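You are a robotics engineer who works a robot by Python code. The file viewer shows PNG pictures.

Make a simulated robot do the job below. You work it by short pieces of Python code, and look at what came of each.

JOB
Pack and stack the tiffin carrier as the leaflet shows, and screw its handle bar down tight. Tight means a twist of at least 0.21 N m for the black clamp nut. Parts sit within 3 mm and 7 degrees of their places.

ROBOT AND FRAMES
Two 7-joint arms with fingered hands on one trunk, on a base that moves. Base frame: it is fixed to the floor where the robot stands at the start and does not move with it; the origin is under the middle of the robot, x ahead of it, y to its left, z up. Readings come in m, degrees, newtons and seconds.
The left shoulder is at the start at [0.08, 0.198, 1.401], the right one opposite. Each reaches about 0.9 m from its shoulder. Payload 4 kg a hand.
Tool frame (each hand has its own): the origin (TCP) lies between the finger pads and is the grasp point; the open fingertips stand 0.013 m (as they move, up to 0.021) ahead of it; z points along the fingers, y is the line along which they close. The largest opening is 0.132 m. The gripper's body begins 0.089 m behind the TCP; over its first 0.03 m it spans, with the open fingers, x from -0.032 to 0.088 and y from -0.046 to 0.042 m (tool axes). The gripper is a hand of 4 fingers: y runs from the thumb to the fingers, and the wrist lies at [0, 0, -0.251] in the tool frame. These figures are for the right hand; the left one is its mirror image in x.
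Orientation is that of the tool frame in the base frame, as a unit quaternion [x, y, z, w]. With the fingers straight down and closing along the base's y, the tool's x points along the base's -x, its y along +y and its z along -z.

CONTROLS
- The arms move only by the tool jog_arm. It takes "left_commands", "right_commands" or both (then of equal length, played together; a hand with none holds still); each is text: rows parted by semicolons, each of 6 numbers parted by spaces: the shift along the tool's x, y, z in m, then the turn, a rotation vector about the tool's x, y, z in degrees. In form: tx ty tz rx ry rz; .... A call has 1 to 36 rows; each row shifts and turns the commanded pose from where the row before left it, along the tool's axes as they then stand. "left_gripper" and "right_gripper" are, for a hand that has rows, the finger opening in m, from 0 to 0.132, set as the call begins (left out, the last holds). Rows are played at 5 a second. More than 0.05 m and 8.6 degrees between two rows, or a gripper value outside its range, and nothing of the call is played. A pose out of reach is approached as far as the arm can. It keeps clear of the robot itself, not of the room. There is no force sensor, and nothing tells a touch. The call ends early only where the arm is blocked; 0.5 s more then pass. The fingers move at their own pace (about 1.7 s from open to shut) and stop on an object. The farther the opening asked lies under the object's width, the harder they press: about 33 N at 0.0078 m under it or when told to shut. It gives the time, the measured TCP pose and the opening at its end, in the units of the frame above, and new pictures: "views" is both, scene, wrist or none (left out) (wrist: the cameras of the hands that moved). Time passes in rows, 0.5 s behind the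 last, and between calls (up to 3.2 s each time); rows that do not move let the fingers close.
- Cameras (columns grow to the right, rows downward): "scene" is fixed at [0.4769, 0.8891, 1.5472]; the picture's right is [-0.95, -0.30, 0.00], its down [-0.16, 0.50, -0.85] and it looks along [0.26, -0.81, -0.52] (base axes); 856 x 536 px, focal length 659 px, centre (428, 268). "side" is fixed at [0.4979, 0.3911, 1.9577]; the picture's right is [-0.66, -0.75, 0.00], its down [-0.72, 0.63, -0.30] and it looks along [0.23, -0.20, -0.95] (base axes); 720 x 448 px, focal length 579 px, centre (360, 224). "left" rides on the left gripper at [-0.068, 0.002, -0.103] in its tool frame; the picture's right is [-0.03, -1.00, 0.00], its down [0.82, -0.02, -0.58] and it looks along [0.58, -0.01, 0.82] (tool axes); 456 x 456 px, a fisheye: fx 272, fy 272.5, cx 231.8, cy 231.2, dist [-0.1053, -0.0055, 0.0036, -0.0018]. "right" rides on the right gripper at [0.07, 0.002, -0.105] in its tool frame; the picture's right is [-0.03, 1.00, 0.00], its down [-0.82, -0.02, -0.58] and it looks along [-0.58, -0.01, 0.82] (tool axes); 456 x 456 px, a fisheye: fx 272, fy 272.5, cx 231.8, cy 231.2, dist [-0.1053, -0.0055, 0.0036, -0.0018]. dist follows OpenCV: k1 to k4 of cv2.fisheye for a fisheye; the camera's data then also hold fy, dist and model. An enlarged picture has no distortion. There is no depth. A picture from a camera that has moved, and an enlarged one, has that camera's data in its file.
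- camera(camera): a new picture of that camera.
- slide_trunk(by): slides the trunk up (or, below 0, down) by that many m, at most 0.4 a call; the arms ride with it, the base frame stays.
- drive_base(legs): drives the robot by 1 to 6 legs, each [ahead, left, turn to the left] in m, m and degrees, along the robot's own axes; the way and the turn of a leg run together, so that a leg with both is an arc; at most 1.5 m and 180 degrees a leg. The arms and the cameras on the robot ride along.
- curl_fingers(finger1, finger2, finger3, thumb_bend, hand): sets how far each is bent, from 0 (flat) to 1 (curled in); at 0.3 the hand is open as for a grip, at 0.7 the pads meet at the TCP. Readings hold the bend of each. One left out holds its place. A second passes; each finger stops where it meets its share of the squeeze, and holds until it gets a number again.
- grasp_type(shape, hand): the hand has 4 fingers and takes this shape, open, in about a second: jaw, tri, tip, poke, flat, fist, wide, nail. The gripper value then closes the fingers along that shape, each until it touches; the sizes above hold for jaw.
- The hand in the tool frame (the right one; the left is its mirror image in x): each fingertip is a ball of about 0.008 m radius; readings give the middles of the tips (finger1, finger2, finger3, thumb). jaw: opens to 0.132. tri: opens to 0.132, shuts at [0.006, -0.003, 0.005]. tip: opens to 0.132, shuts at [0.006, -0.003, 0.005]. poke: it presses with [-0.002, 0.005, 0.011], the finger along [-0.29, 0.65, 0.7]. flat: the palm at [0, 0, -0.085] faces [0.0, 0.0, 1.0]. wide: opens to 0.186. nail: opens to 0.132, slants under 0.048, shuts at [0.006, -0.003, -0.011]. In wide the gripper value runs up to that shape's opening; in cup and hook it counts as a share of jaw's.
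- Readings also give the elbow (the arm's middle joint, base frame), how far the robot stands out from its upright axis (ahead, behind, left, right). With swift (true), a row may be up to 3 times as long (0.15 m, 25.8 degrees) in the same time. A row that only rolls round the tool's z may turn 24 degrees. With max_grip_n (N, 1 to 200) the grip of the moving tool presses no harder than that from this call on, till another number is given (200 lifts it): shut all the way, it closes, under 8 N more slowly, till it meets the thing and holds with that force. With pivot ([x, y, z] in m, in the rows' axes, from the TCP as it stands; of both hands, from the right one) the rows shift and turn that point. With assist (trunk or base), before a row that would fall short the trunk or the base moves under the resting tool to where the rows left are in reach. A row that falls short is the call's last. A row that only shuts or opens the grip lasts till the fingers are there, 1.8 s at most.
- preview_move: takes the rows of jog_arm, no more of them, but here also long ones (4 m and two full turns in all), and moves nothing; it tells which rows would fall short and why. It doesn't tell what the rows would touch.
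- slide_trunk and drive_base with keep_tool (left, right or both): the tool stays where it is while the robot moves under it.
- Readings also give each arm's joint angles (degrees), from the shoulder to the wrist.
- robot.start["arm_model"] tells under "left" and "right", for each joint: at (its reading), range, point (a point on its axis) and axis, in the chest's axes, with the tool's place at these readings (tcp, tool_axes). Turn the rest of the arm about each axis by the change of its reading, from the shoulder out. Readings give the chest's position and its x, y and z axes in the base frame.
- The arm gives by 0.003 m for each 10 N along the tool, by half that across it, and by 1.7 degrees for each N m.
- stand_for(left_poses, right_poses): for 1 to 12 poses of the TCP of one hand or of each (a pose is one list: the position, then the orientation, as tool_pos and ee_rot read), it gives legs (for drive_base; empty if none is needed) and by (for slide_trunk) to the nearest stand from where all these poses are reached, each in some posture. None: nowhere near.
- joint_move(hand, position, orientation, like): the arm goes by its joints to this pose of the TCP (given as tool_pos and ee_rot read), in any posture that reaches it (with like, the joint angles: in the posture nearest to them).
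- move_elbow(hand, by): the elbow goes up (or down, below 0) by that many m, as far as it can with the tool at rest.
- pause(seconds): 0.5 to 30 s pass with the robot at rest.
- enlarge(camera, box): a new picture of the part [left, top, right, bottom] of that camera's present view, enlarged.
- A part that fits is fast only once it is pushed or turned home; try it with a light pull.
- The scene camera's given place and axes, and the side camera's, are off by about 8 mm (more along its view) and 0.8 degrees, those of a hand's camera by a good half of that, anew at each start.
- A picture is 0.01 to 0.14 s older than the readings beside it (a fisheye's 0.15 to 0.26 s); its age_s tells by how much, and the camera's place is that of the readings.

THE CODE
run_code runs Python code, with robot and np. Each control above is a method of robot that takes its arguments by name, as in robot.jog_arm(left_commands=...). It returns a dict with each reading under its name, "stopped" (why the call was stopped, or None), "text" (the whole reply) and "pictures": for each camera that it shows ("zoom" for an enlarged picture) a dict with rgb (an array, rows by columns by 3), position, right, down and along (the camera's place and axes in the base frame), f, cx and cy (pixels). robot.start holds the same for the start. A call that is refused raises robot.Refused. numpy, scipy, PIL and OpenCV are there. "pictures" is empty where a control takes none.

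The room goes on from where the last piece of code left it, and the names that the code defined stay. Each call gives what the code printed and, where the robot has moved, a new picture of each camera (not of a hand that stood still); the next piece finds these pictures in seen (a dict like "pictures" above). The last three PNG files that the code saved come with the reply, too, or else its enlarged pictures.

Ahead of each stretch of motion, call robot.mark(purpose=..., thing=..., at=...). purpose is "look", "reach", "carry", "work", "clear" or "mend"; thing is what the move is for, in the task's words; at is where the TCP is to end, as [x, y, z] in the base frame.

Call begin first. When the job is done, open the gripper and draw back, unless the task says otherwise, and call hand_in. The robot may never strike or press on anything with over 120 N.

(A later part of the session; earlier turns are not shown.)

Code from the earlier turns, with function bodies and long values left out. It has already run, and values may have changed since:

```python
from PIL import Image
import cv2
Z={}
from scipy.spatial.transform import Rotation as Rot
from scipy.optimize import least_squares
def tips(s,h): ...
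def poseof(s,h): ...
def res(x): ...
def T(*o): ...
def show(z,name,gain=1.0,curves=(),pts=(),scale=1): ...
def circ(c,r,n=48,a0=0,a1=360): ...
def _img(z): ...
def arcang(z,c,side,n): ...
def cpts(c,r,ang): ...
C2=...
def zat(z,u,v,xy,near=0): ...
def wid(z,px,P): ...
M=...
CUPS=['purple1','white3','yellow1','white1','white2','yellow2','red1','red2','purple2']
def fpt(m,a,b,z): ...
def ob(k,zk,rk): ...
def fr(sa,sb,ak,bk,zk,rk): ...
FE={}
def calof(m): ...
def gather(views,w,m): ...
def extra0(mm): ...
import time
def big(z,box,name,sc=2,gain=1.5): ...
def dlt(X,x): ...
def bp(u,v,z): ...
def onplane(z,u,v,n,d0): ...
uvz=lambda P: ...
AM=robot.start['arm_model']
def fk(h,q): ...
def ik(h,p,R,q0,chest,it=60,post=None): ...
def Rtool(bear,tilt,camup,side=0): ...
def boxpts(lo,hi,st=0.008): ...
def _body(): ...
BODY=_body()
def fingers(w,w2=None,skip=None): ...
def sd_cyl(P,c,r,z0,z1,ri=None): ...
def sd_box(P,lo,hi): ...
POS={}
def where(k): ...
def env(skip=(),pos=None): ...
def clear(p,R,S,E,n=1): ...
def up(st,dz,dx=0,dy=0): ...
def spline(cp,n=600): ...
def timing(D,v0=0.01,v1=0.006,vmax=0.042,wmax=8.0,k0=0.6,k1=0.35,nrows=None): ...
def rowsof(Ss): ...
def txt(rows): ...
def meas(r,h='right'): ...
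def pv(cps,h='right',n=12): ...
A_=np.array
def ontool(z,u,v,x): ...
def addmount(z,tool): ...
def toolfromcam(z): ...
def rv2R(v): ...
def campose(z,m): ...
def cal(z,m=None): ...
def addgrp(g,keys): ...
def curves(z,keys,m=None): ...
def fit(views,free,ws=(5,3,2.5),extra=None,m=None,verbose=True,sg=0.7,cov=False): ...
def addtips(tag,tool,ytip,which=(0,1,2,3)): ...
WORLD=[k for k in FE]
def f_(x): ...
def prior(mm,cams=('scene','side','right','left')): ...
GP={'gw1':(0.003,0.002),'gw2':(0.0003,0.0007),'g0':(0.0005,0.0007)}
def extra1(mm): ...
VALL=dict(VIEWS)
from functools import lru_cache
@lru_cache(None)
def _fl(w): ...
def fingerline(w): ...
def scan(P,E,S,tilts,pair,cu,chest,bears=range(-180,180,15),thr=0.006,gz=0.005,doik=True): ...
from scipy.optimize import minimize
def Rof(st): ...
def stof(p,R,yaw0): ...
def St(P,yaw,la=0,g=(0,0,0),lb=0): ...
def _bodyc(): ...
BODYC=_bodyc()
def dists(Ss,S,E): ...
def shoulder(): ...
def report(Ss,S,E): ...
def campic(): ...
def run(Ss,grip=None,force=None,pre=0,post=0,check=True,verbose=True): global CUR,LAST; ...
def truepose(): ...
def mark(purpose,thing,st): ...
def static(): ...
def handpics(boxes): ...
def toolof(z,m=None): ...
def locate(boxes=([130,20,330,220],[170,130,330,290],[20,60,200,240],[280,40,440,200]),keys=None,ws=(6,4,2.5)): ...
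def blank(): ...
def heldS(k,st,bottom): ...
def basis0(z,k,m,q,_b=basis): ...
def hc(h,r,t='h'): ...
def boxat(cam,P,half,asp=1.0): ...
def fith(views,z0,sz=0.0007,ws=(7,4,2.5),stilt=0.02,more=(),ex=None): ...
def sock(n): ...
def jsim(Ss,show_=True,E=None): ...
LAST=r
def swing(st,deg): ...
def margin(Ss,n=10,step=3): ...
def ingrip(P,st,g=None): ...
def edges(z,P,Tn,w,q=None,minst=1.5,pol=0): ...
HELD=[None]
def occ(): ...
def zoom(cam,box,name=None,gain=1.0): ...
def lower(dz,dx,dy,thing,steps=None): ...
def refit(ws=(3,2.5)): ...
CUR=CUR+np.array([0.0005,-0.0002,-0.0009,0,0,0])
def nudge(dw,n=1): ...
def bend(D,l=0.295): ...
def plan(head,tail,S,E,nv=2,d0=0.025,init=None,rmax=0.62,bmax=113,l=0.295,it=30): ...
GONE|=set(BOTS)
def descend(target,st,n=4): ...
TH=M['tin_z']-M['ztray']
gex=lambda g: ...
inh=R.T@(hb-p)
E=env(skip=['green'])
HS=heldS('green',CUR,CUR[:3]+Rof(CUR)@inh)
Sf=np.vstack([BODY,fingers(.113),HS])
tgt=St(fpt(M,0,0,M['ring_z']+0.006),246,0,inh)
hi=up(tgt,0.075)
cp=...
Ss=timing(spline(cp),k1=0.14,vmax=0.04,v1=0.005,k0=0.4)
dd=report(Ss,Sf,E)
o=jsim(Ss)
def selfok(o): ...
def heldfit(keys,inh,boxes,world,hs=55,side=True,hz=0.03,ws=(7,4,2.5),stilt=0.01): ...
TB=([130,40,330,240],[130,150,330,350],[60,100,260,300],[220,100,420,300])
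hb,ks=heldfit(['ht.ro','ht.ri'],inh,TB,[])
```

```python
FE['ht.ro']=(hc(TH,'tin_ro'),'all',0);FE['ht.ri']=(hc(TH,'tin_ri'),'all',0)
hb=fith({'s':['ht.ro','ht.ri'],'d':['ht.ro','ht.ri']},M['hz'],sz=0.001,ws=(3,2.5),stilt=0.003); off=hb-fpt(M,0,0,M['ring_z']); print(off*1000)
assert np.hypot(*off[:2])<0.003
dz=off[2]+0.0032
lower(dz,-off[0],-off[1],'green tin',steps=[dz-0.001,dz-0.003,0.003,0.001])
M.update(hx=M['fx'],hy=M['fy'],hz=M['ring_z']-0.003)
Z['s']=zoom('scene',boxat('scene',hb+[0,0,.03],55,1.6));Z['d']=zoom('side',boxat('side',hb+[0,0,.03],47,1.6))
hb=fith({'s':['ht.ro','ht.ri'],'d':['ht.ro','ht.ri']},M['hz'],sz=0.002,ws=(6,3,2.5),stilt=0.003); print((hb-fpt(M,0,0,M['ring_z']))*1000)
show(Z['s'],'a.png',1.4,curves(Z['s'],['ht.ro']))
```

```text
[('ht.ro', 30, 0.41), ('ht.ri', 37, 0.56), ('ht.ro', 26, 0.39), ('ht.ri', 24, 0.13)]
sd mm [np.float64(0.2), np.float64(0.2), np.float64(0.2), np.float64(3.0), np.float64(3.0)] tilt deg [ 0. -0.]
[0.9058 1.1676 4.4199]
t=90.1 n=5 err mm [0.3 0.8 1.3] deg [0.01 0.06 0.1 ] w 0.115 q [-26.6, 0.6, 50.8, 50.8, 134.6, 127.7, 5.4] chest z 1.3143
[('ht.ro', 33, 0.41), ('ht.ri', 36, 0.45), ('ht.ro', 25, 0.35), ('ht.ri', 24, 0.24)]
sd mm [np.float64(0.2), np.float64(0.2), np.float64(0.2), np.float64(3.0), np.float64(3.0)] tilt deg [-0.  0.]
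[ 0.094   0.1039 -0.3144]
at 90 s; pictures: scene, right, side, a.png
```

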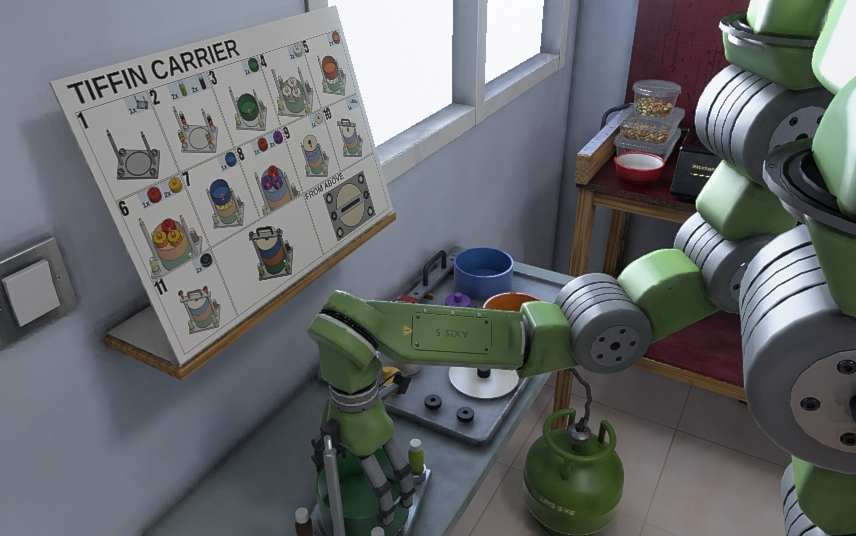

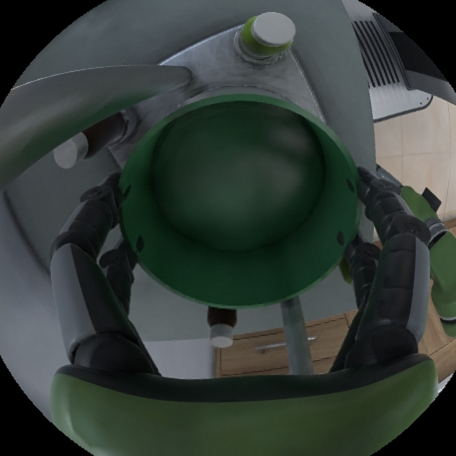

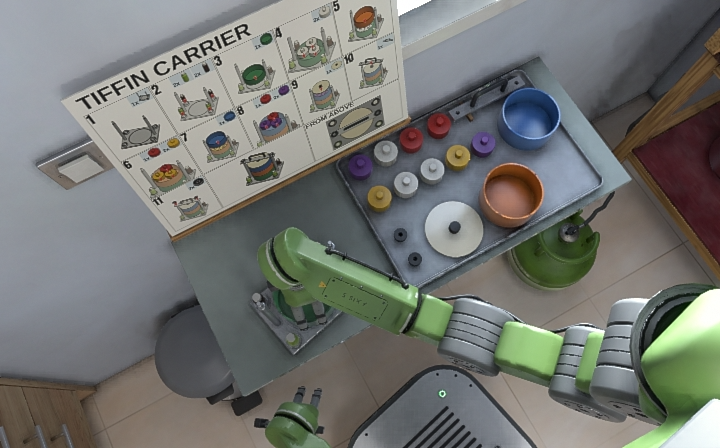

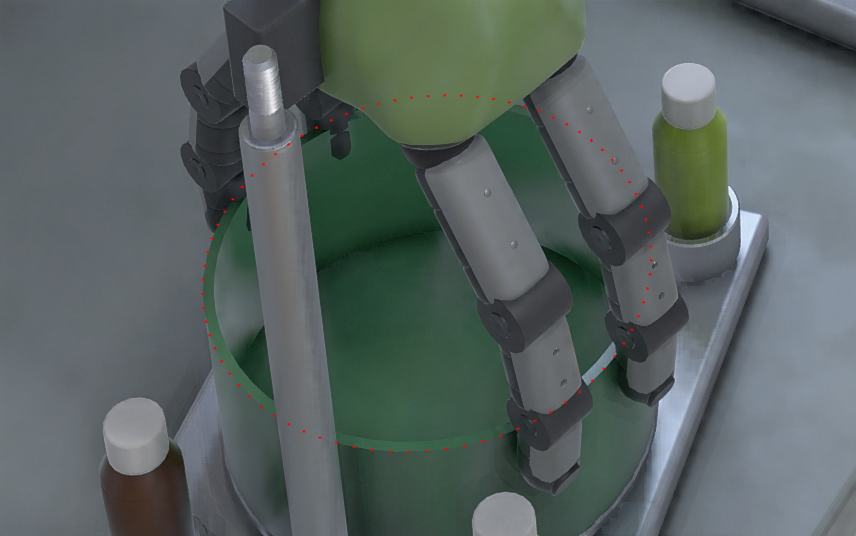

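```python
c=fpt(M,0,0,M['ring_z'])
z=zoom('scene',boxat('scene',c+[-0.05,0.02,0.005],22,1.6),'a.png',1.6); Z['s']=z
z=Z['sc_frame']; im=z['rgb'][230:420,440:700]; Image.fromarray(cv2.resize((255*(im/255.)**0.75).astype(np.uint8),None,fx=3.5,fy=3.5,interpolation=cv2.INTER_CUBIC)).save('b.png')
z=zoom('scene',boxat('scene',where('orange')+[0.0,0.03,0.005],25,1.6),'c.png',1.6); Z['so']=z
```

```text
at 90 s; pictures: a.png, b.png, c.png
```

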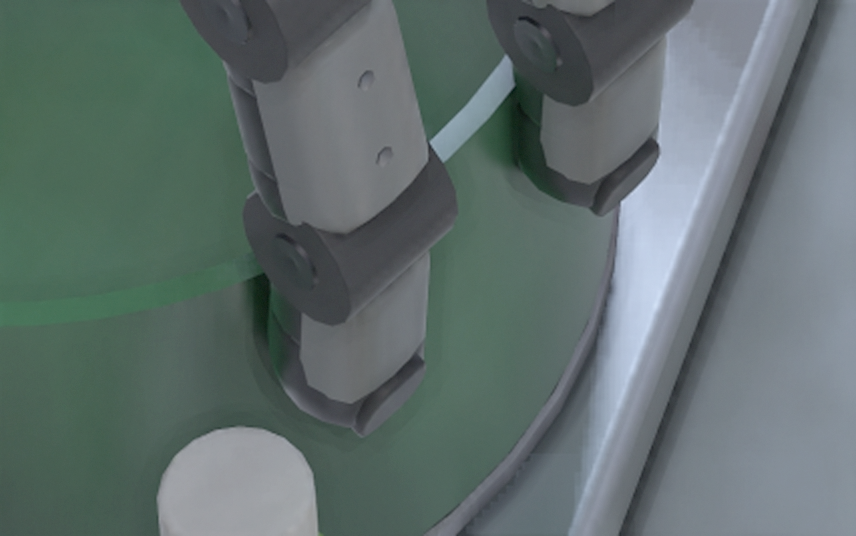

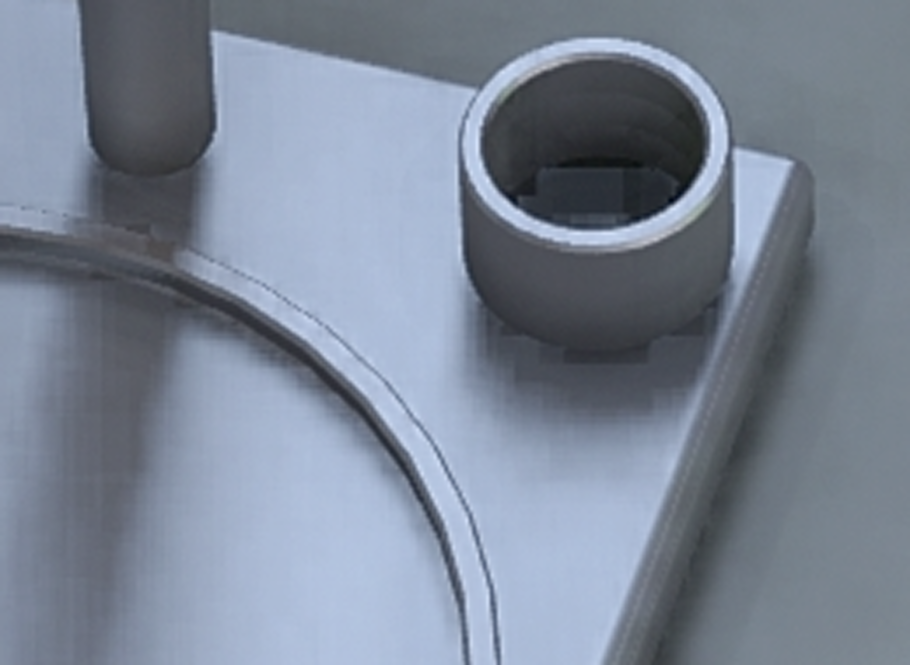

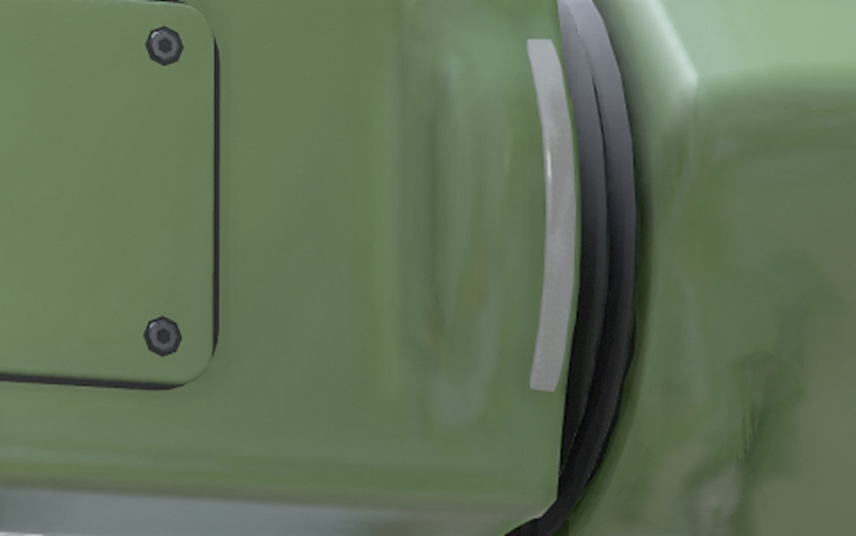

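```python
FE['orange.wb']=(ob('orange','tin_zb','tin_ro'),'near',0);FE['orange.fl']=(ob('orange','tin_zf','tin_ri'),(130,230),0);FE['blue.fl']=(ob('blue','tin_zf','tin_ri'),(130,230),0)
M['tin_zb']=M['ztray']+0.003;M['tin_zf']=M['ztray']+0.007
m,rep=fit({'sc_tins':['orange.wb','orange.fl'],'sd_tins':['orange.wb','orange.fl'],'sd_bar':['blue.fl']},['tin_zb','tin_zf'],ws=(6,4,3)); print(rep,m['tin_zb']-M['ztray'],m['tin_zf']-M['ztray']); M['tin_zb']=m['tin_zb'];M['tin_zf']=m['tin_zf']
M['plate_z']=0.7915
FE['sockB.base']=(fr(-1,-1,'sock_a','sock_b','plate_z','sock_ro'),'near',0);FE['sockA.base']=(fr(1,-1,'sock_a','sock_b','plate_z','sock_ro'),'near',0);FE['rodR.base']=(fr(0,-1,'sock_a','rod_d','plate_z','rod_r'),'near',0)
m,rep=fit({'sc_frame':['sockB.base','sockA.base','rodR.base']},['plate_z'],ws=(5,3)); print(rep,m['plate_z'],M['ring_z'],M['ztray']); M['plate_z']=m['plate_z']
zb=hb[2]+M['tin_zb']-M['ztray']; print('wall bottom',zb)
z=Z['s']; show(z,'a.png',1.8,[circ([hb[0],hb[1],zb],M['tin_ro'],60),circ(c,M['ring_ro'],90),circ([c[0],c[1],M['plate_z']],M['ring_ro'],45)])
```

```text
n 184 median 0.19 inl 0.9
[('sc_tins', 'orange.wb', 40, 0.16), ('sc_tins', 'orange.fl', 40, 0.16), ('sd_tins', 'orange.wb', 33, 0.13), ('sd_tins', 'orange.fl', 31, 0.39), ('sd_bar', 'blue.fl', 40, 0.2)] 0.0013504475704487762 0.004064316964840442
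n 39 median 0.47 inl 0.72
[('sc_frame', 'sockB.base', 15, 0.62), ('sc_frame', 'sockA.base', 14, 0.75), ('sc_frame', 'rodR.base', 10, 0.39)] 0.7920661209293657 0.7953744976658134 0.7880277162348774
wall bottom 0.796410549536857
at 90 s; pictures: a.png
```

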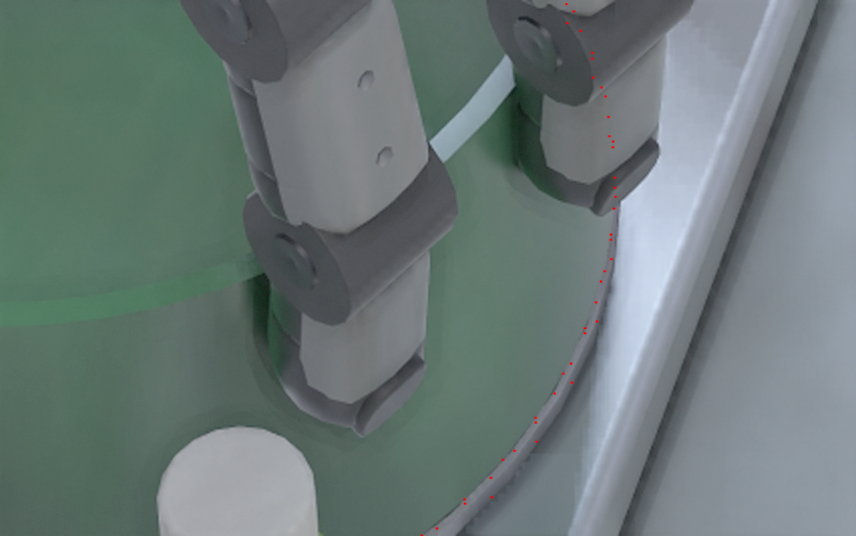

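```python
z=Z['sc_bar']; im=z['rgb'][290:380,190:300]; a_=cv2.resize((255*(im/255.)**0.7).astype(np.uint8),None,fx=4,fy=4,interpolation=cv2.INTER_CUBIC)
z=Z['sd_bar']; im=z['rgb'][280:370,170:280]; b_=cv2.resize((255*(im/255.)**0.7).astype(np.uint8),None,fx=4,fy=4,interpolation=cv2.INTER_CUBIC)
Image.fromarray(np.hstack([a_,b_])).save('a.png')
POS['green']=np.array([M['fx'],M['fy'],hb[2]])
def cupplace(tin,i,r=0.0312):
    a=np.radians([0,120,-120][i]); return fpt(M,r*np.cos(a),r*np.sin(a),POS[tin][2]+0.007)
KG=0.0345
def scan2(P,E,S,las,g,yaws,thr):
    for la in las:
        out=[]
        for y in yaws:
            st=St(P,y,la,g); c=clear(st[:3],Rof(st),S,E)
            if c[0]>thr: out.append(f"{y}:{c[0]*1000:.1f}")
        if out: print('  la',la,' '.join(out))
So=np.vstack([BODY,fingers(0.021)])
for g in([.018,0,.005],[-.018,0,.005]):
  for i in range(3):
    others={k:cupplace('green',j) for k,j in zip(('white2','white3'),[j for j in range(3) if j!=i])}
    print('g',g[0],'place',i,'(last cup)'); scan2(cupplace('green',i)+[0,0,KG],env(skip=['white1'],pos=others),So,(-30,-20,-10,0,10,20,30),g,range(0,360,10),0.0)
```

```text
g 0.018 place 0 (last cup)
  la 0 180:0.3
g 0.018 place 1 (last cup)
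g 0.018 place 2 (last cup)
g -0.018 place 0 (last cup)
  la 0 0:0.3
g -0.018 place 1 (last cup)
g -0.018 place 2 (last cup)
at 90 s; pictures: a.png
```

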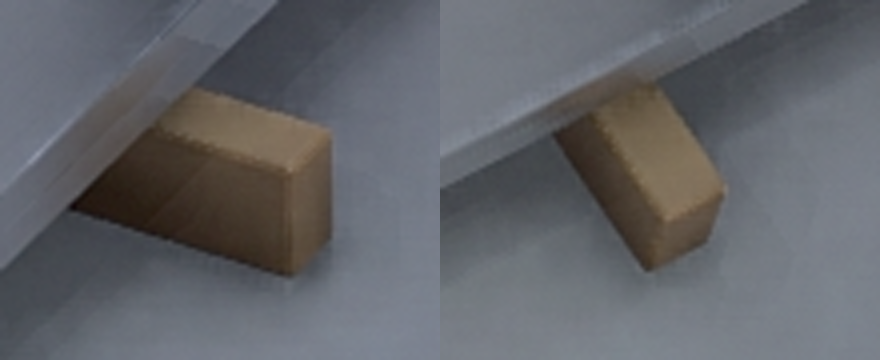

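```python
print(T(('sc_bar',262.5,332.5),('sd_bar',226.25,335)),T(('sc_bar',263,359),('sd_bar',222.25,347.75)),M['ztray'],M['bar_z'])
print('knob tops',[round(T(*o)[0][2]-M['ztray'],4) for k,o in C2.items() if k in CUPS],M['cup_z']-M['ztray'])
def scan3(P,E,S,las,g,yaws):
    for la in las:
        best=max(((clear(St(P,y,la,g)[:3],Rof(St(P,y,la,g)),S,E,3),y) for y in yaws),key=lambda t:t[0][0][0]); print('  la',la,best)
others={k:cupplace('green',j) for k,j in zip(('white2','white3'),[0,2])}
for w2 in(0.019,-0.002):
  for kg in(0.035,0.037):
    So=np.vstack([BODY,fingers(w2,0.019)])
    print('idle',w2,'kg',kg); scan3(cupplace('green',1)+[0,0,kg],env(skip=['white1'],pos=others),So,(-30,-20,-10,-5,0,5),[-.018,0,.005],range(281,330,5))
blank()
```

```text
(array([ 0.8172, -0.1864,  0.7968]), [0.0, 0.0]) (array([ 0.8173, -0.1869,  0.7854]), [0.0, 0.0]) 0.7880277162348774 0.8046704477102212
knob tops [np.float64(0.0405), np.float64(0.0399), np.float64(0.0397), np.float64(0.04), np.float64(0.04), np.float64(0.041), np.float64(0.0385), np.float64(0.0402), np.float64(0.04)] 0.024639178792395522
idle 0.019 kg 0.035
  la -30 ([(-9.5, 'green'), (-8.9, 'rodL'), (10.7, 'white3')], 326)
  la -20 ([(-9.8, 'rodL'), (-5.0, 'green'), (3.7, 'white2')], 311)
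  la -10 ([(-4.1, 'rodL'), (-2.8, 'green'), (-0.4, 'white3')], 291)
  la -5 ([(-2.0, 'white2'), (-1.9, 'green'), (-1.0, 'white3')], 291)
  la 0 ([(-2.8, 'white3'), (-2.7, 'green'), (0.7, 'white2')], 316)
  la 5 ([(-3.5, 'green'), (-2.9, 'white3'), (-1.1, 'white2')], 321)
idle 0.019 kg 0.037
  la -30 ([(-8.9, 'rodL'), (-8.1, 'green'), (11.8, 'white3')], 326)
  la -20 ([(-9.8, 'rodL'), (-4.1, 'green'), (5.0, 'white2')], 311)
  la -10 ([(-3.4, 'green'), (-1.4, 'rodL'), (1.8, 'white3')], 286)
  la -5 ([(-1.1, 'green'), (-1.0, 'white3'), (-0.6, 'white2')], 291)
  la 0 ([(-1.8, 'green'), (-1.4, 'white3'), (0.7, 'white2')], 316)
  la 5 ([(-2.5, 'green'), (-1.6, 'white3'), (0.9, 'white2')], 321)
idle -0.002 kg 0.035
  la -30 ([(-9.5, 'green'), (-8.9, 'rodL'), (10.7, 'white3')], 326)
  la -20 ([(-9.8, 'rodL'), (-5.0, 'green'), (6.5, 'white2')], 311)
  la -10 ([(-4.1, 'rodL'), (-2.8, 'green'), (2.6, 'white3')], 291)
  la -5 ([(1.6, 'rodL'), (1.7, 'green'), (1.7, 'white2')], 301)
  la 0 ([(-0.7, 'white2'), (-0.7, 'white3'), (2.8, 'green')], 301)
  la 5 ([(-1.9, 'green'), (-1.1, 'white2'), (1.0, 'white3')], 316)
idle -0.002 kg 0.037
  la -30 ([(-8.9, 'rodL'), (-8.1, 'green'), (11.8, 'white3')], 326)
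  la -20 ([(-9.8, 'rodL'), (-4.1, 'green'), (7.6, 'white2')], 311)
  la -10 ([(-3.4, 'green'), (-1.4, 'rodL'), (2.8, 'white3')], 286)
  la -5 ([(1.6, 'rodL'), (2.3, 'green'), (3.0, 'white2')], 301)
  la 0 ([(0.6, 'white2'), (0.6, 'white3'), (3.3, 'green')], 301)
  la 5 ([(-1.1, 'green'), (-0.5, 'white2'), (2.4, 'white3')], 316)
at 90 s; pictures: n.png
```

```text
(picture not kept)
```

```python
@lru_cache(None)
def _fl(w):
    y=w/2+0.008; zt=0.005 if w>=0 else 0.005+0.8*w
    def pts(x):
        a=np.cumsum([x[0],-x[1],-0.55*x[1]]); return np.array([0.030,-0.089])+np.cumsum(np.array([.048,.035,.023])[:,None]*np.c_[np.sin(a),np.cos(a)],0)
    so=least_squares(lambda x:pts(x)[-1]-(y,zt),[0.4,0.7]); P=pts(so.x)
    return np.array([[*P[2],.008],[*P[1],.0092],[*P[0],.011],[0.030,-0.089,.011]])
def pairS(sx,wg,wi=-0.005): return fingers(wg,wi) if sx>0 else fingers(wi,wg)
def best(P,E,S,la,sx,yaws,hs=(0,0.012,0.03),n=3):
    out=[]
    for y in yaws:
        st=St(P,y,la,[sx*.018,0,.005]); D=dists([up(st,h) for h in hs],S,E).min(1); i=D.argmin(); out.append((round(D[i]*1000,1),y,list(E)[i]))
    out.sort(reverse=True); res=[]
    for c,y,k in out[:12]:
        st=St(P,y,la,[sx*.018,0,.005]); q=np.array([0,10,35,60,130,125,np.clip(220-y,-150,150)]); q,e,_=ik('right',st[:3],Rof(st),q,np.array(LAST['chest position']),60)
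        if e<0.001 and abs(q[6]-(220-y))<100: res.append(f"{y}:{c}{k[:5]}(J5 {q[4]:.0f},J7 {q[6]:.0f})")
        if len(res)>=n: break
    return ' '.join(res)
KG=0.0355
for k in('white3','white1','white2'):
    for sx in(1,-1):
        for t in((0,5) if k=='white2' else (8,11,14)):
            print(k,sx,-sx*t,best(where(k)+[0,0,KG],env(skip=[k]),np.vstack([BODY,pairS(sx,.026,.026)]),-sx*t,sx,range(60,390,10)))
pl={}
for i,prev in((0,{}),(1,{'white3':0}),(2,{'white3':0}),(1,{'white3':0,'white1':2}),(2,{'white3':0,'white1':1})):
    for sx in(1,-1):
        for t in((11,14) if len(prev)==0 else (8,11) if len(prev)==1 else (-4,0)):
            y0=([0,120,240][i]+(0 if sx>0 else 180))%360; y0+=360*(y0<50)
            print('place',i,list(prev),sx,-sx*t,best(cupplace('green',i)+[0,0,KG],env(skip=['white2'],pos={a:cupplace('green',b) for a,b in prev.items()}),np.vstack([BODY,pairS(sx,.019)]),-sx*t,sx,range(y0-29,y0+32,5),n=2))
blank()
```

```text
white3 1 -8 60:-11.9wall(J5 151,J7 156) 70:-14.9wall(J5 151,J7 146) 80:-17.9wall(J5 151,J7 136)
white3 1 -11 60:-11.2wall(J5 154,J7 155) 70:-14.6wall(J5 154,J7 145) 380:-14.7ledge(J5 151,J7 -161)
white3 1 -14 380:-7.8ledge(J5 154,J7 -161) 60:-10.4wall(J5 157,J7 154) 70:-14.2wall(J5 158,J7 143)
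white3 -1 8 230:-7.6wall(J5 150,J7 -14) 220:-7.9ledge(J5 150,J7 -3) 240:-11.9wall(J5 151,J7 -24)
white3 -1 11 220:-4.4red1(J5 153,J7 -4) 210:-5.5ledge(J5 152,J7 7) 230:-6.5wall(J5 154,J7 -15)
white3 -1 14 210:-5.1red1(J5 156,J7 7) 230:-6.2red1(J5 157,J7 -15) 220:-6.2red1(J5 157,J7 -4)
white1 1 -8 80:2.9white(J5 143,J7 127) 380:2.1white(J5 143,J7 -167) 370:1.6ledge(J5 142,J7 -156)
white1 1 -11 350:11.9ledge(J5 141,J7 -132) 360:11.7white(J5 143,J7 -143) 340:10.4ledge(J5 139,J7 -121)
white1 1 -14 340:12.6yello(J5 141,J7 -119) 350:12.4white(J5 144,J7 -130) 360:10.6white(J5 146,J7 -142)
white1 -1 8 260:2.9white(J5 143,J7 -53) 200:2.1white(J5 143,J7 12) 190:1.6ledge(J5 142,J7 24)
white1 -1 11 170:11.9ledge(J5 141,J7 48) 180:11.7white(J5 143,J7 37) 160:10.4ledge(J5 139,J7 59)
white1 -1 14 160:12.6yello(J5 141,J7 61) 170:12.4white(J5 144,J7 50) 180:10.6white(J5 146,J7 38)
white2 1 0 360:13.2yello(J5 134,J7 -157) 340:12.9yello(J5 134,J7 -137) 160:12.9yello(J5 137,J7 46)
white2 1 -5 360:13.1yello(J5 139,J7 -155) 340:12.8white(J5 137,J7 -133) 160:12.8yello(J5 135,J7 44)
white2 -1 0 180:13.2yello(J5 134,J7 23) 340:12.9yello(J5 137,J7 -134) 160:12.9yello(J5 134,J7 43)
white2 -1 5 180:13.1yello(J5 139,J7 25) 160:12.8white(J5 137,J7 47) 170:12.6yello(J5 138,J7 36)
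place 0 [] 1 -11 361:4.9green(J5 133,J7 -105) 366:2.9green(J5 135,J7 -110)
place 0 [] 1 -14 361:5.5green(J5 134,J7 -102) 366:3.4green(J5 135,J7 -107)
place 0 [] -1 11 181:4.9green(J5 133,J7 75) 186:2.9green(J5 135,J7 70)
place 0 [] -1 14 181:5.5green(J5 134,J7 78) 186:3.4green(J5 135,J7 73)
place 1 ['white3'] 1 -8 111:-1.0white(J5 139,J7 136) 106:-1.2green(J5 139,J7 141)
place 1 ['white3'] 1 -11 106:-0.8green(J5 143,J7 141) 136:-1.7white(J5 139,J7 109)
place 1 ['white3'] -1 8 291:-1.0white(J5 139,J7 -44) 316:-1.3white(J5 137,J7 -70)
place 1 ['white3'] -1 11 316:-1.7white(J5 139,J7 -71) 291:-2.4white(J5 143,J7 -44)
place 2 ['white3'] 1 -8 251:-1.0white(J5 120,J7 -7) 256:-1.3green(J5 120,J7 -12)
place 2 ['white3'] 1 -11 256:-0.9green(J5 117,J7 -12) 226:-1.7white(J5 120,J7 14)
place 2 ['white3'] -1 8 71:-1.0white(J5 119,J7 171) 66:-2.3white(J5 116,J7 172)
place 2 ['white3'] -1 11 71:-2.4white(J5 115,J7 170) 66:-4.1white(J5 113,J7 172)
place 1 ['white3', 'white1'] 1 4 121:2.0rodL(J5 126,J7 129) 116:0.2green(J5 126,J7 133)
place 1 ['white3', 'white1'] 1 0 121:1.6white(J5 130,J7 128) 116:1.0white(J5 130,J7 132)
place 1 ['white3', 'white1'] -1 -4 301:2.1green(J5 126,J7 -51) 306:0.2green(J5 126,J7 -56)
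place 1 ['white3', 'white1'] -1 0 301:1.6white(J5 130,J7 -52) 296:1.0white(J5 130,J7 -48)
place 2 ['white3', 'white1'] 1 4 241:2.1green(J5 134,J7 6) 246:0.2green(J5 134,J7 1)
place 2 ['white3', 'white1'] 1 0 241:1.6white(J5 129,J7 4) 236:1.0white(J5 129,J7 9)
place 2 ['white3', 'white1'] -1 -4 71:-1.6green(J5 130,J7 172) 76:-4.1rodL(J5 133,J7 170)
place 2 ['white3', 'white1'] -1 0 66:0.9white(J5 122,J7 172) 71:-0.8green(J5 127,J7 172)
at 90 s; pictures: n.png
```

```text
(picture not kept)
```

```python
_env0=env
def env(skip=(),pos=None):
    E=_env0(skip,pos); W=lambda k:(pos or {}).get(k,where(k))
    for k in CUPS:
        if k in E: E[k]=lambda P,c=W(k):np.minimum(sd_cyl(P,c,.024,c[2],c[2]+.0234)-.0012,sd_cyl(P,c,.0054,c[2],c[2]+.0378)-.0025)
    for n,sb in(('R',-1),('L',1)): E['rod'+n]=lambda P,c=fpt(M,0,sb*M['rod_d'],0):np.minimum(sd_cyl(P,c,.007,.78,M['rod_zs']),sd_cyl(P,c,.004,.78,M['stud_z']))
    return E
BODY[-1,3]=0.055
for t in(13,15,17,19,22):
    print('white3',t,best(where('white3')+[0,0,KG],env(skip=['white3']),np.vstack([BODY,pairS(-1,.025,0.0)]),t,-1,range(170,250,5),hs=(0,.015)))
for t in(15,19,22): print('place',t,best(cupplace('green',0)+[0,0,KG],env(skip=['white3']),np.vstack([BODY,pairS(-1,.019)]),t,-1,range(171,192,5),n=1))
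for t in(9,10): print('white1',t,best(where('white1')+[0,0,KG],env(skip=['white1','white3']),np.vstack([BODY,pairS(1,.025,0.0)]),-t,1,range(320,385,5)))
for i,sx in((2,1),(1,-1)):
  for t in(9,10):
    y0=240 if i==2 else 300
    print('place',i,t,best(cupplace('green',i)+[0,0,KG],env(skip=['white1'],pos={'white3':cupplace('green',0,.032)}),np.vstack([BODY,pairS(sx,.0185)]),-sx*t,sx,range(y0-24,y0+25,2)))
blank()
```

```text
white3 13 210:3.3ledge(J5 154,J7 7) 215:2.2red1(J5 155,J7 2) 220:0.6wall(J5 155,J7 -4)
white3 15 205:3.6ledge(J5 156,J7 13) 210:3.0red1(J5 157,J7 7) 215:1.3red1(J5 157,J7 2)
white3 17 205:3.9red1(J5 158,J7 13) 200:2.4ledge(J5 157,J7 19) 210:1.9red1(J5 159,J7 7)
white3 19 200:4.9red1(J5 160,J7 19) 205:2.8red1(J5 160,J7 13) 210:1.0red1(J5 161,J7 7)
white3 22 195:5.7red1(J5 161,J7 26) 200:3.4red1(J5 163,J7 19) 190:2.2ledge(J5 160,J7 32)
place 15 181:5.6green(J5 134,J7 79)
place 19 181:6.3green(J5 134,J7 82)
place 22 181:6.8green(J5 135,J7 85)
white1 9 380:10.0ledge(J5 144,J7 -167) 375:9.5ledge(J5 144,J7 -161) 370:8.9ledge(J5 143,J7 -156)
white1 10 370:13.3ledge(J5 144,J7 -155) 365:12.7ledge(J5 143,J7 -150) 375:12.2white(J5 145,J7 -161)
place 2 9 252:0.1white(J5 119,J7 -9) 254:-0.3green(J5 119,J7 -10) 250:-0.5white(J5 119,J7 -7)
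place 2 10 254:-0.1green(J5 118,J7 -10) 252:-0.5white(J5 118,J7 -9) 256:-0.8green(J5 118,J7 -12)
place 1 9 292:-0.5white(J5 140,J7 -45) 316:-1.0green(J5 138,J7 -71) 314:-1.1white(J5 138,J7 -69)
place 1 10 316:-0.8white(J5 138,J7 -71) 292:-1.1white(J5 141,J7 -45) 314:-1.4white(J5 139,J7 -69)
at 90 s; pictures: n.png
```

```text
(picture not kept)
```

```python
GF=np.array([-.018,0,.005]);GN=np.array([.018,0,.005])
E=env(); gW=St(where('white3')+[0,0,KG],190,24,GF); hov=up(gW,0.018,-0.003)
HELD[0]=False
S=np.vstack([BODYC,fingers(.128)]); a1=up(CUR,0.045); a2=up(CUR,0.05,-0.10,-0.005)+[0,0,0,-12,0,0]
Sa=timing(spline([CUR,a1,up(a1,.005,-.05),a2]),v0=0.008,k0=0.5,v1=0.025,k1=.8); d1=report(Sa,np.vstack([BODY,fingers(.128)]),E)
cp=plan([a2,up(a2,0,-0.02,-0.01)],[up(hov,0.012,-0.02),hov],np.vstack([BODYC,fingers(.04)]),E,nv=2,init=[A_([.64,.2,.90,220,6,0]),A_([.78,.03,.89,195,22,0])])
Sb=timing(spline(cp),v0=0.025,v1=0.007); d2=report(Sb,np.vstack([BODY,fingers(.025)]),E); report(Sb[:6],np.vstack([BODY,fingers(.1)]),E); o=jsim(np.vstack([Sa,Sb,[gW]])); print(selfok(o),np.array(cp).round(3))
print(robot.preview_move(right_commands=txt(rowsof(np.vstack([Sa,Sb[1:],[gW]]))))['text'].split('\n')[0]); blank()
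```

```text
3green 4green 7green 21green 18rodR 16rodR 25gb1
34green 38green 25gb1 25gb1 34rodR 45rodR 66yello 50ledge 30white 20white 14white 15white 13ledge 10ledge
29gb1 26gb1 21rodR 31rodR 25gb1 33rodR
q end [ 18.   6.  28.  67. 163.  95.  33.] max J5,J6 163.0 146.0 J7 -1.0 33.0 err 0.2 side 189.0 forearm 36 ledge
True [[  0.649   0.335   0.897 234.      0.      0.   ]
 [  0.629   0.325   0.897 234.      0.      0.   ]
 [  0.71    0.207   0.894 217.181  11.842  -0.8  ]
 [  0.783   0.098   0.893 204.08   22.113  -1.509]
 [  0.839   0.009   0.851 190.     24.      0.   ]
 [  0.859   0.009   0.839 190.     24.      0.   ]]
every row is in reach
at 90 s; pictures: scene, side, n.png
```

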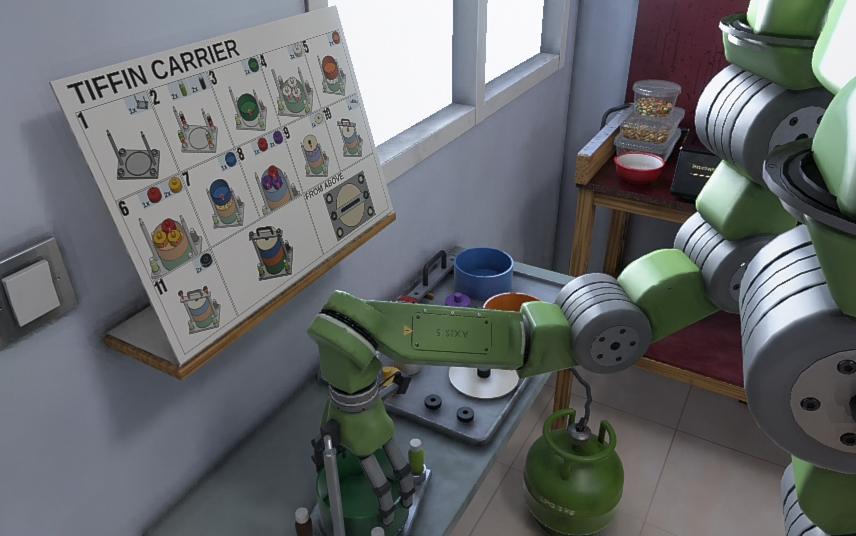

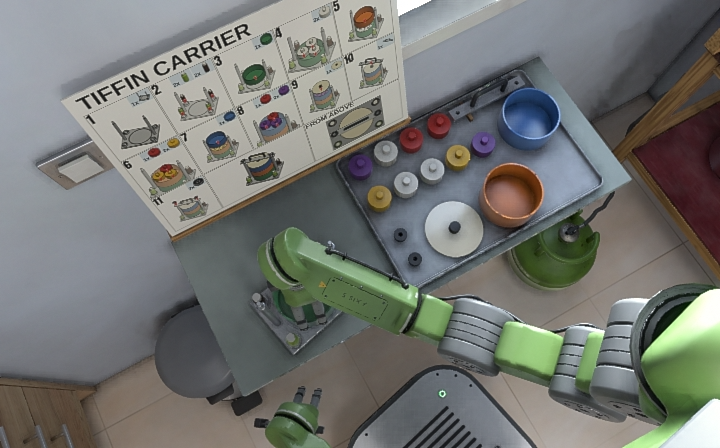

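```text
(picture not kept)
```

```python
gW=St(where('white3')+[0,0,KG],188,25,GF); hov=up(gW,0.016,-0.004)
cp=cp[:4]+[up(hov,0.012,-0.02),hov]; Sb=timing(spline(cp),v0=0.025,v1=0.007); d2=report(Sb,np.vstack([BODY,fingers(.025)]),E); assert d2>0.006
print(clear(gW[:3],Rof(gW),np.vstack([BODY,pairS(-1,.025,0.0)]),env(skip=['white3']),3))
mark('clear','green tin',a2); run([CUR],grip=0.128,post=1); run(Sa)
mark('reach','white cup',gW); run(Sb,grip=0.025)
r=robot.curl_fingers(finger1=0.7,thumb_bend=0.7,hand='right'); LAST=r; print(r['right_fingertips'],r['right_bend'])
WORLD=[k for k in WORLD]; 
st,ks=locate(([150,170,310,330],[130,20,330,220],[30,100,230,300],[250,100,450,300])); VALL.update({k:static() for k in ks}); GP[Z[ks[0]]['grp']]=(0.0006,0.0009)
show(Z[ks[0]],'a.png',1.3,curves(Z[ks[0]],static()))
M.update(hx=M['fx'],hy=M['fy'],hz=POS['green'][2],htx=0,hty=0)
Z['s']=zoom('scene',boxat('scene',POS['green']+[0,0,.03],55,1.6));Z['d']=zoom('side',boxat('side',POS['green']+[0,0,.03],47,1.6))
hb=fith({'s':['ht.ro','ht.ri'],'d':['ht.ro','ht.ri']},M['hz'],sz=0.002,ws=(4,2.5),stilt=0.003); print((hb-fpt(M,0,0,M['ring_z']))*1000); POS['green']=hb
```

```text
34green 38green 25gb1 25gb1 34rodR 45rodR 66yello 50yello 29white 18white 12white 14white 12white 10white
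[(8.5, 'red1'), (9.9, 'white1'), (12.3, 'table')]
t=91.4 n=1 err mm [ 1.5  1.3 -1. ] deg [-0.08  0.19 -0.12] w 0.1286 q [-26.7, 0.6, 50.5, 50.9, 134.7, 127.3, 5.8] chest z 1.3142
t=93.1 n=6 err mm [ 1.7  1.8 -0.1] deg [ 0.16  0.2  -0.1 ] w 0.1282 q [-33.1, -23.6, 68.0, 67.7, 121.6, 145.7, 11.0] chest z 1.3165
t=96.8 n=13 err mm [ 0.7 -0.8 -0.2] deg [ 0.1  -0.09  0.2 ] w 0.0267 q [18.6, 1.5, 34.0, 67.3, 162.0, 96.2, 34.8] chest z 1.3163
[[0.0173, 0.0091, 0.0046], [-0.0174, 0.0204, 0.0045], [-0.0175, -0.0199, 0.0048], [0.0185, -0.0089, 0.0056]] [0.7, 0.63, 0.63, 0.7]
n 431 median 0.15 inl 0.92
cam off [-0.7 -0.9  0.1 -0.6  0.2  0.4] seen-cmd mm [ 0.7 -0.4 -0.7] [0.03 0.03 0.21]
[('ht.ro', 75, 0.2), ('ht.ri', 73, 0.3), ('ht.ro', 80, 0.15), ('ht.ri', 80, 0.17)]
sd mm [np.float64(0.2), np.float64(0.2), np.float64(0.1), np.float64(3.0), np.float64(3.0)] tilt deg [-0.  0.]
[ 0.0556  0.059  -0.2701]
at 98 s; pictures: scene, right, side, a.png
```

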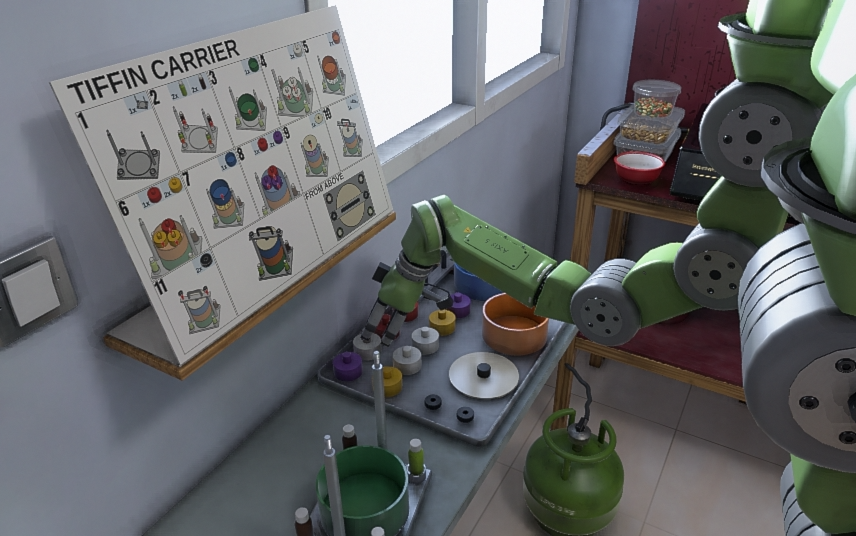

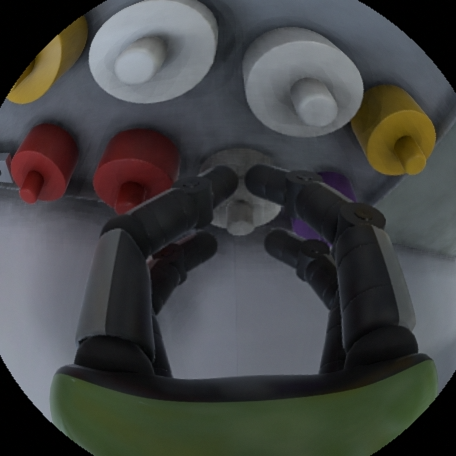

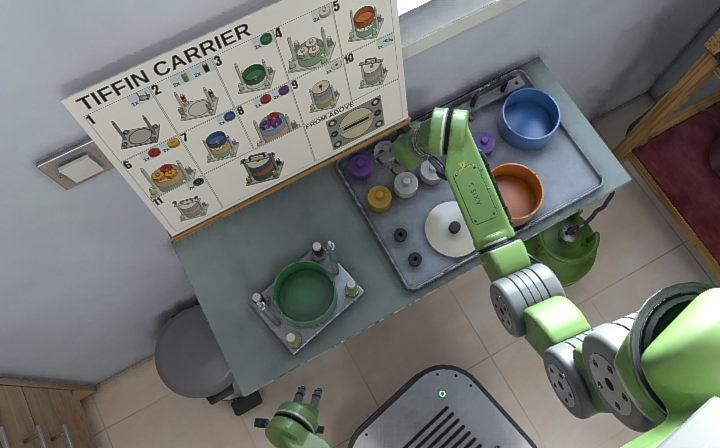

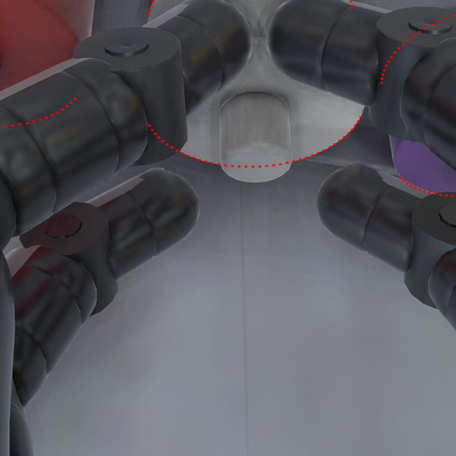

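```python
descend(gW,st,n=3)
r=run([CUR],grip=0.002,force=10,post=1); print(r['right_fingertips'])
FE['hc.top']=(hc(.0246,'cup_r'),'far',0);FE['hc.topn']=(hc(.0240,0.0246),'near',0);FE['hc.bot']=(hc(0.0,'cup_r'),'near',0);FE['hc.kb']=(hc(.0246,0.0079),'near',0);FE['hc.kt']=(hc(.0392,0.0070),(130,230),0)
for sg in(1,-1): FE[f'hc.l{sg}']=(hc(.0125,'cup_r'),{'line':sg,'h':.008},0)
HC=['hc.top','hc.bot','hc.kb','hc.l1','hc.l-1']
def cupinhand(k,boxes=([150,130,330,310],[130,20,330,220],[30,100,230,300],[250,100,450,300])):
    GONE.add(k); b=where(k); M.update(hx=b[0],hy=b[1],hz=b[2],htx=0,hty=0)
    g,ks=handpics(boxes); gk=[g+str(i) for i in range(6)]
    Z['s']=zoom('scene',boxat('scene',b+[0,0,.03],45,1.6));Z['d']=zoom('side',boxat('side',b+[0,0,.03],38,1.6))
    m,rep=fit({k_:static() for k_ in ks},gk,ws=(6,4,2.5),extra=gex(g),verbose=False)
    for k_ in gk: M[k_]=m[k_]
    hb=fith({ks[0]:HC,'s':HC,'d':HC},b[2],sz=0.0004,ws=(5,3,2.5),stilt=0.005); p,R=toolof(Z[ks[0]]); inh=R.T@(hb-p)
    print('moved',((hb-b)*1000).round(1),'knob in tool',(R.T@(hb+[0,0,KG]-p)*1000).round(1)); show(Z[ks[0]],'a.png',1.3,curves(Z[ks[0]],HC)); return inh
inh=cupinhand('white3')
HELD[0]=True
E=env(skip=['white3']); HS=heldS('white3',CUR,CUR[:3]+Rof(CUR)@inh); PS=pairS(-1,.012)
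tg=St(cupplace('green',0,.0318),181,25,inh); hov=up(tg,0.012,-0.004)
cp=plan([CUR,up(CUR,0.016,-0.003)],[up(tg,0.07,-0.012),up(tg,0.04,-.008),hov],np.vstack([BODYC,PS,HS]),E,nv=3,init=[A_([.80,.02,.88,188,25,0]),A_([.66,.2,.91,184,25,0]),A_([.66,.335,.92,181,25,0])])
Ss=timing(spline(cp),v0=0.007,k0=0.4,k1=.25); d=report(Ss,np.vstack([BODY,PS,HS]),E); o=jsim(Ss); print(selfok(o),np.array(cp).round(3))
```

```text
t=98.7 n=3 err mm [ 0.8 -0.6 -0.9] deg [-0.01 -0.09  0.23] w 0.0018 q [18.4, 2.7, 31.9, 65.7, 163.4, 92.9, 35.9] chest z 1.3163
t=99.6 n=1 err mm [ 0.8 -0.3 -0.6] deg [-0.13  0.13  0.12] w 0.0 q [18.3, 2.7, 31.9, 65.7, 163.4, 92.9, 36.0] chest z 1.3163
[[0.0177, 0.0066, 0.0057], [-0.0178, 0.0135, 0.0056], [-0.0186, -0.0145, 0.0055], [0.0183, -0.0059, 0.0063]]
[('hc.top', 9, 0.53), ('hc.bot', 12, 0.64), ('hc.kb', 12, 1.4), ('hc.top', 19, 0.23), ('hc.bot', 21, 0.33), ('hc.l1', 8, 0.39), ('hc.top', 15, 0.12), ('hc.bot', 7, 0.19), ('hc.l1', 8, 0.18)]
sd mm [np.float64(0.1), np.float64(0.1), np.float64(0.1), np.float64(4.0), np.float64(4.4)] tilt deg [ 0.1 -0.1]
moved [ 0.1  0.4 -0.1] knob in tool [-18.2  -0.4   5.1]
1table 9table 13red1 20white 22white 34white 44yello 54yello 70rodR 50rodR 33gb1 24rodR 24gb1 27green 26rodR 17rodR 12green 9green 7green 6green 5green
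q end [-34. -31.  91.  29. 143.  80. 103.] max J5,J6 163.0 99.0 J7 34.0 103.0 err 0.2 side 173.0 forearm 42 ledge
trunk: [[-0.001, 0.174], [-0.029, 0.174], [-0.049, 0.182]]
False [[  0.861   0.01    0.821 188.     25.      0.   ]
 [  0.858   0.01    0.837 188.     25.      0.   ]
 [  0.8     0.021   0.902 189.569  25.      0.   ]
 [  0.684   0.197   0.921 183.462  25.      0.   ]
 [  0.671   0.332   0.914 179.374  25.      0.   ]
 [  0.751   0.342   0.905 181.     25.      0.   ]
 [  0.755   0.342   0.875 181.     25.      0.   ]
 [  0.759   0.342   0.847 181.     25.      0.   ]]
at 100 s; pictures: scene, right, side, a.png
```

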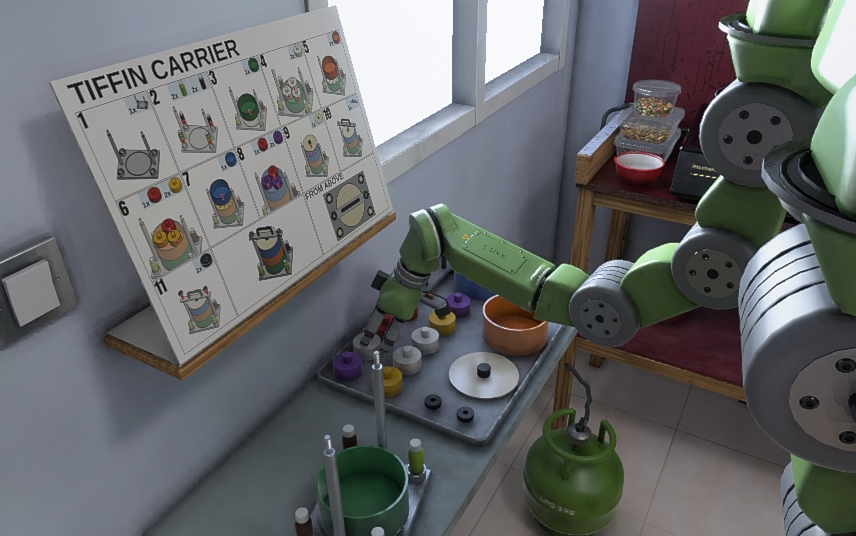

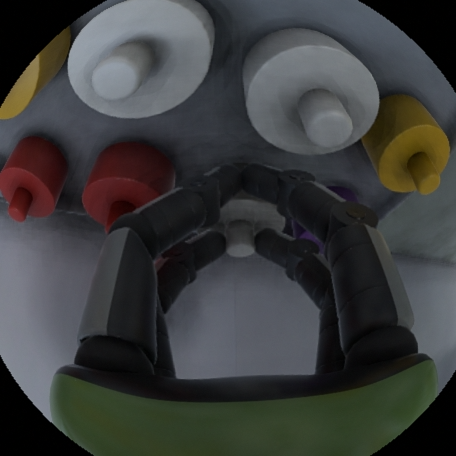

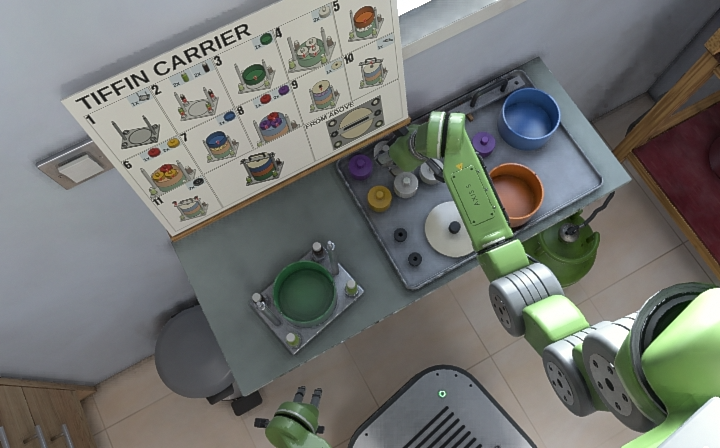

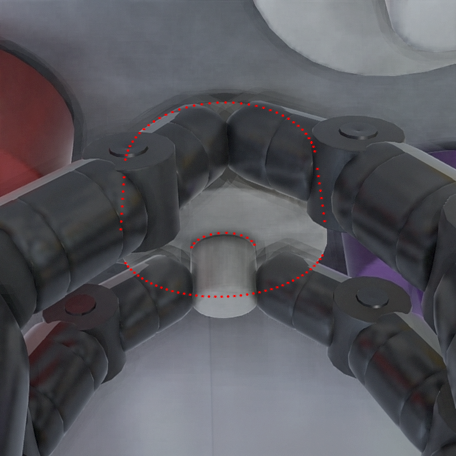

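```python
def plan(head,tail,S,E,nv=2,d0=0.025,init=None,rmax=0.62,bmax=113,l=0.295,it=30,inits=None):
    a,b=head[-1],tail[0]; sc=np.array([1,1,1,400,400,400.]); sh=shoulder()
    d_a=dists(spline(head,6),S,E).min(1); d_b=dists(spline(tail,6),S,E).min(1)
    la_=np.linalg.norm((a-head[0])/sc)*.7; lb_=np.linalg.norm((b-tail[-1])/sc)*.7
    def cps(x): return list(head)+list(x.reshape(nv,6)*sc)+list(tail)
    lock=HELD[0] is True
    def full(y):
        y=y.reshape(nv,-1)
        return np.c_[y,np.array([a[4:]+(b[4:]-a[4:])*(i+1)/(nv+1) for i in range(nv)])/400].ravel() if lock else y.ravel()
    def cost(y):
        c=cps(full(y)); D=spline(c,50)
        ea=np.linalg.norm((D-head[0])/sc,axis=1); eb=np.linalg.norm((D-tail[-1])/sc,axis=1)
        want=np.minimum(d0,np.minimum(d_a[:,None]+0.25*np.maximum(ea-la_,0),d_b[:,None]+0.25*np.maximum(eb-lb_,0)))
        pen=np.maximum(want-dists(D,S,E),0); Zt=np.array([Rof(st)[:,2] for st in D]); W=D[:,:3]-0.251*Zt-sh
        j1=-np.degrees(np.arctan2(W[:,1],W[:,0])); rr=np.hypot(W[:,0],W[:,1]); rmin=0.30+0.075*np.clip((j1+10)/15,0,1)
        right=Zt[:,1]*W[:,0]/rr-Zt[:,0]*W[:,1]/rr   # lean to the right of the arm's plane
        dc=np.diff(np.array(c)/sc,axis=0)
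        return (np.linalg.norm(np.diff(D/sc,axis=0),axis=1).sum()+1.0*(dc**2).sum()+300*(pen**2).sum()+100*(np.maximum(np.linalg.norm(W,axis=1)-rmax,0)**2).sum()
            +2e-3*(np.maximum(bend(D,l)-bmax,0)**2).sum()+30*(np.maximum(rmin-rr,0)**2).sum()+3*(np.maximum(right-0.2,0)**2).sum())
    inits=inits or ([init] if init is not None else [[up(a+(b-a)*(i+1)/(nv+1),dz,dx) for i in range(nv)] for dz,dx in((0.02,0),(0.04,-.10),(0.15,-.03))])
    res=[minimize(cost,(np.array(v)/sc)[:,:4 if lock else 6].ravel(),method='L-BFGS-B',options=dict(maxiter=it,eps=1e-4,maxfun=900)) for v in inits]
    so=min(res,key=lambda r_:r_.fun); print('costs',[round(r_.fun,3) for r_ in res])
    return cps(full(so.x))
def ik(h,p,R,q0,chest,it=60,post=None):
    q=np.array(q0,float); lo,hi=np.array(AM[h]['range']).T; pc=p-chest
    for _ in range(it):
        pp,RR,pts,axs=fk(h,q); e=np.r_[pc-pp,0.3*Rot.from_matrix(R@RR.T).as_rotvec()]
        J=np.vstack([np.cross(axs,pp-pts).T,0.3*axs.T]); w=np.ones(7)
        for _2 in range(2):
            Jw=J*w; dq=np.degrees(w*(Jw.T@np.linalg.solve(Jw@Jw.T+1e-5*np.eye(6),e))); dq*=min(1,10/(np.abs(dq).max()+1e-9))
            out=((q+dq>hi-1)&(dq>0))|((q+dq<lo+1)&(dq<0))
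            if not out.any(): break
            w[out]=0.02
        q=np.clip(q+dq,lo,hi)
        if np.linalg.norm(e)<2e-4: break
    return q,np.linalg.norm(e),pts+chest
t0=time.time()
cp=plan([CUR,up(CUR,0.016,-0.003)],[up(tg,0.07,-0.012),up(tg,0.04,-.008),hov],np.vstack([BODYC,PS,HS]),E,nv=3,inits=[[A_([.80,.02,.88,180,25,0]),A_([.70,.2,.91,130,25,0]),A_([.67,.335,.92,160,25,0])],[A_([.79,.02,.92,183,25,0]),A_([.76,.18,1.07,175,25,0]),A_([.76,.34,1.07,178,25,0])]])
Ss=timing(spline(cp),v0=0.007,k0=0.4,k1=.25); d=report(Ss,np.vstack([BODY,PS,HS]),E); o=jsim(Ss); print(selfok(o),np.array(cp).round(3),time.time()-t0); blank()
```

```text
costs [np.float64(0.786), np.float64(0.758)]
1table 9table 13red1 17white 21white 29ledge 26ledge 24ledge 24ledge 20rodR 25ledge 22ledge 31rodR 21rodR 19rodL 17rodL 12green 9green 7green 6green 5green
q end [-34. -10.  36.  81. 134. 104.  88.] max J5,J6 163.0 128.0 J7 35.0 88.0 err 0.1 side 192.0 forearm 42 ledge
True [[  0.861   0.01    0.821 188.     25.      0.   ]
 [  0.858   0.01    0.837 188.     25.      0.   ]
 [  0.818   0.017   0.873 186.269  25.      0.   ]
 [  0.807   0.201   0.977 160.7    25.      0.   ]
 [  0.855   0.337   0.966 171.375  25.      0.   ]
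 [  0.751   0.342   0.905 181.     25.      0.   ]
 [  0.755   0.342   0.875 181.     25.      0.   ]
 [  0.759   0.342   0.847 181.     25.      0.   ]] 54.6996054649353
at 100 s; pictures: n.png
```

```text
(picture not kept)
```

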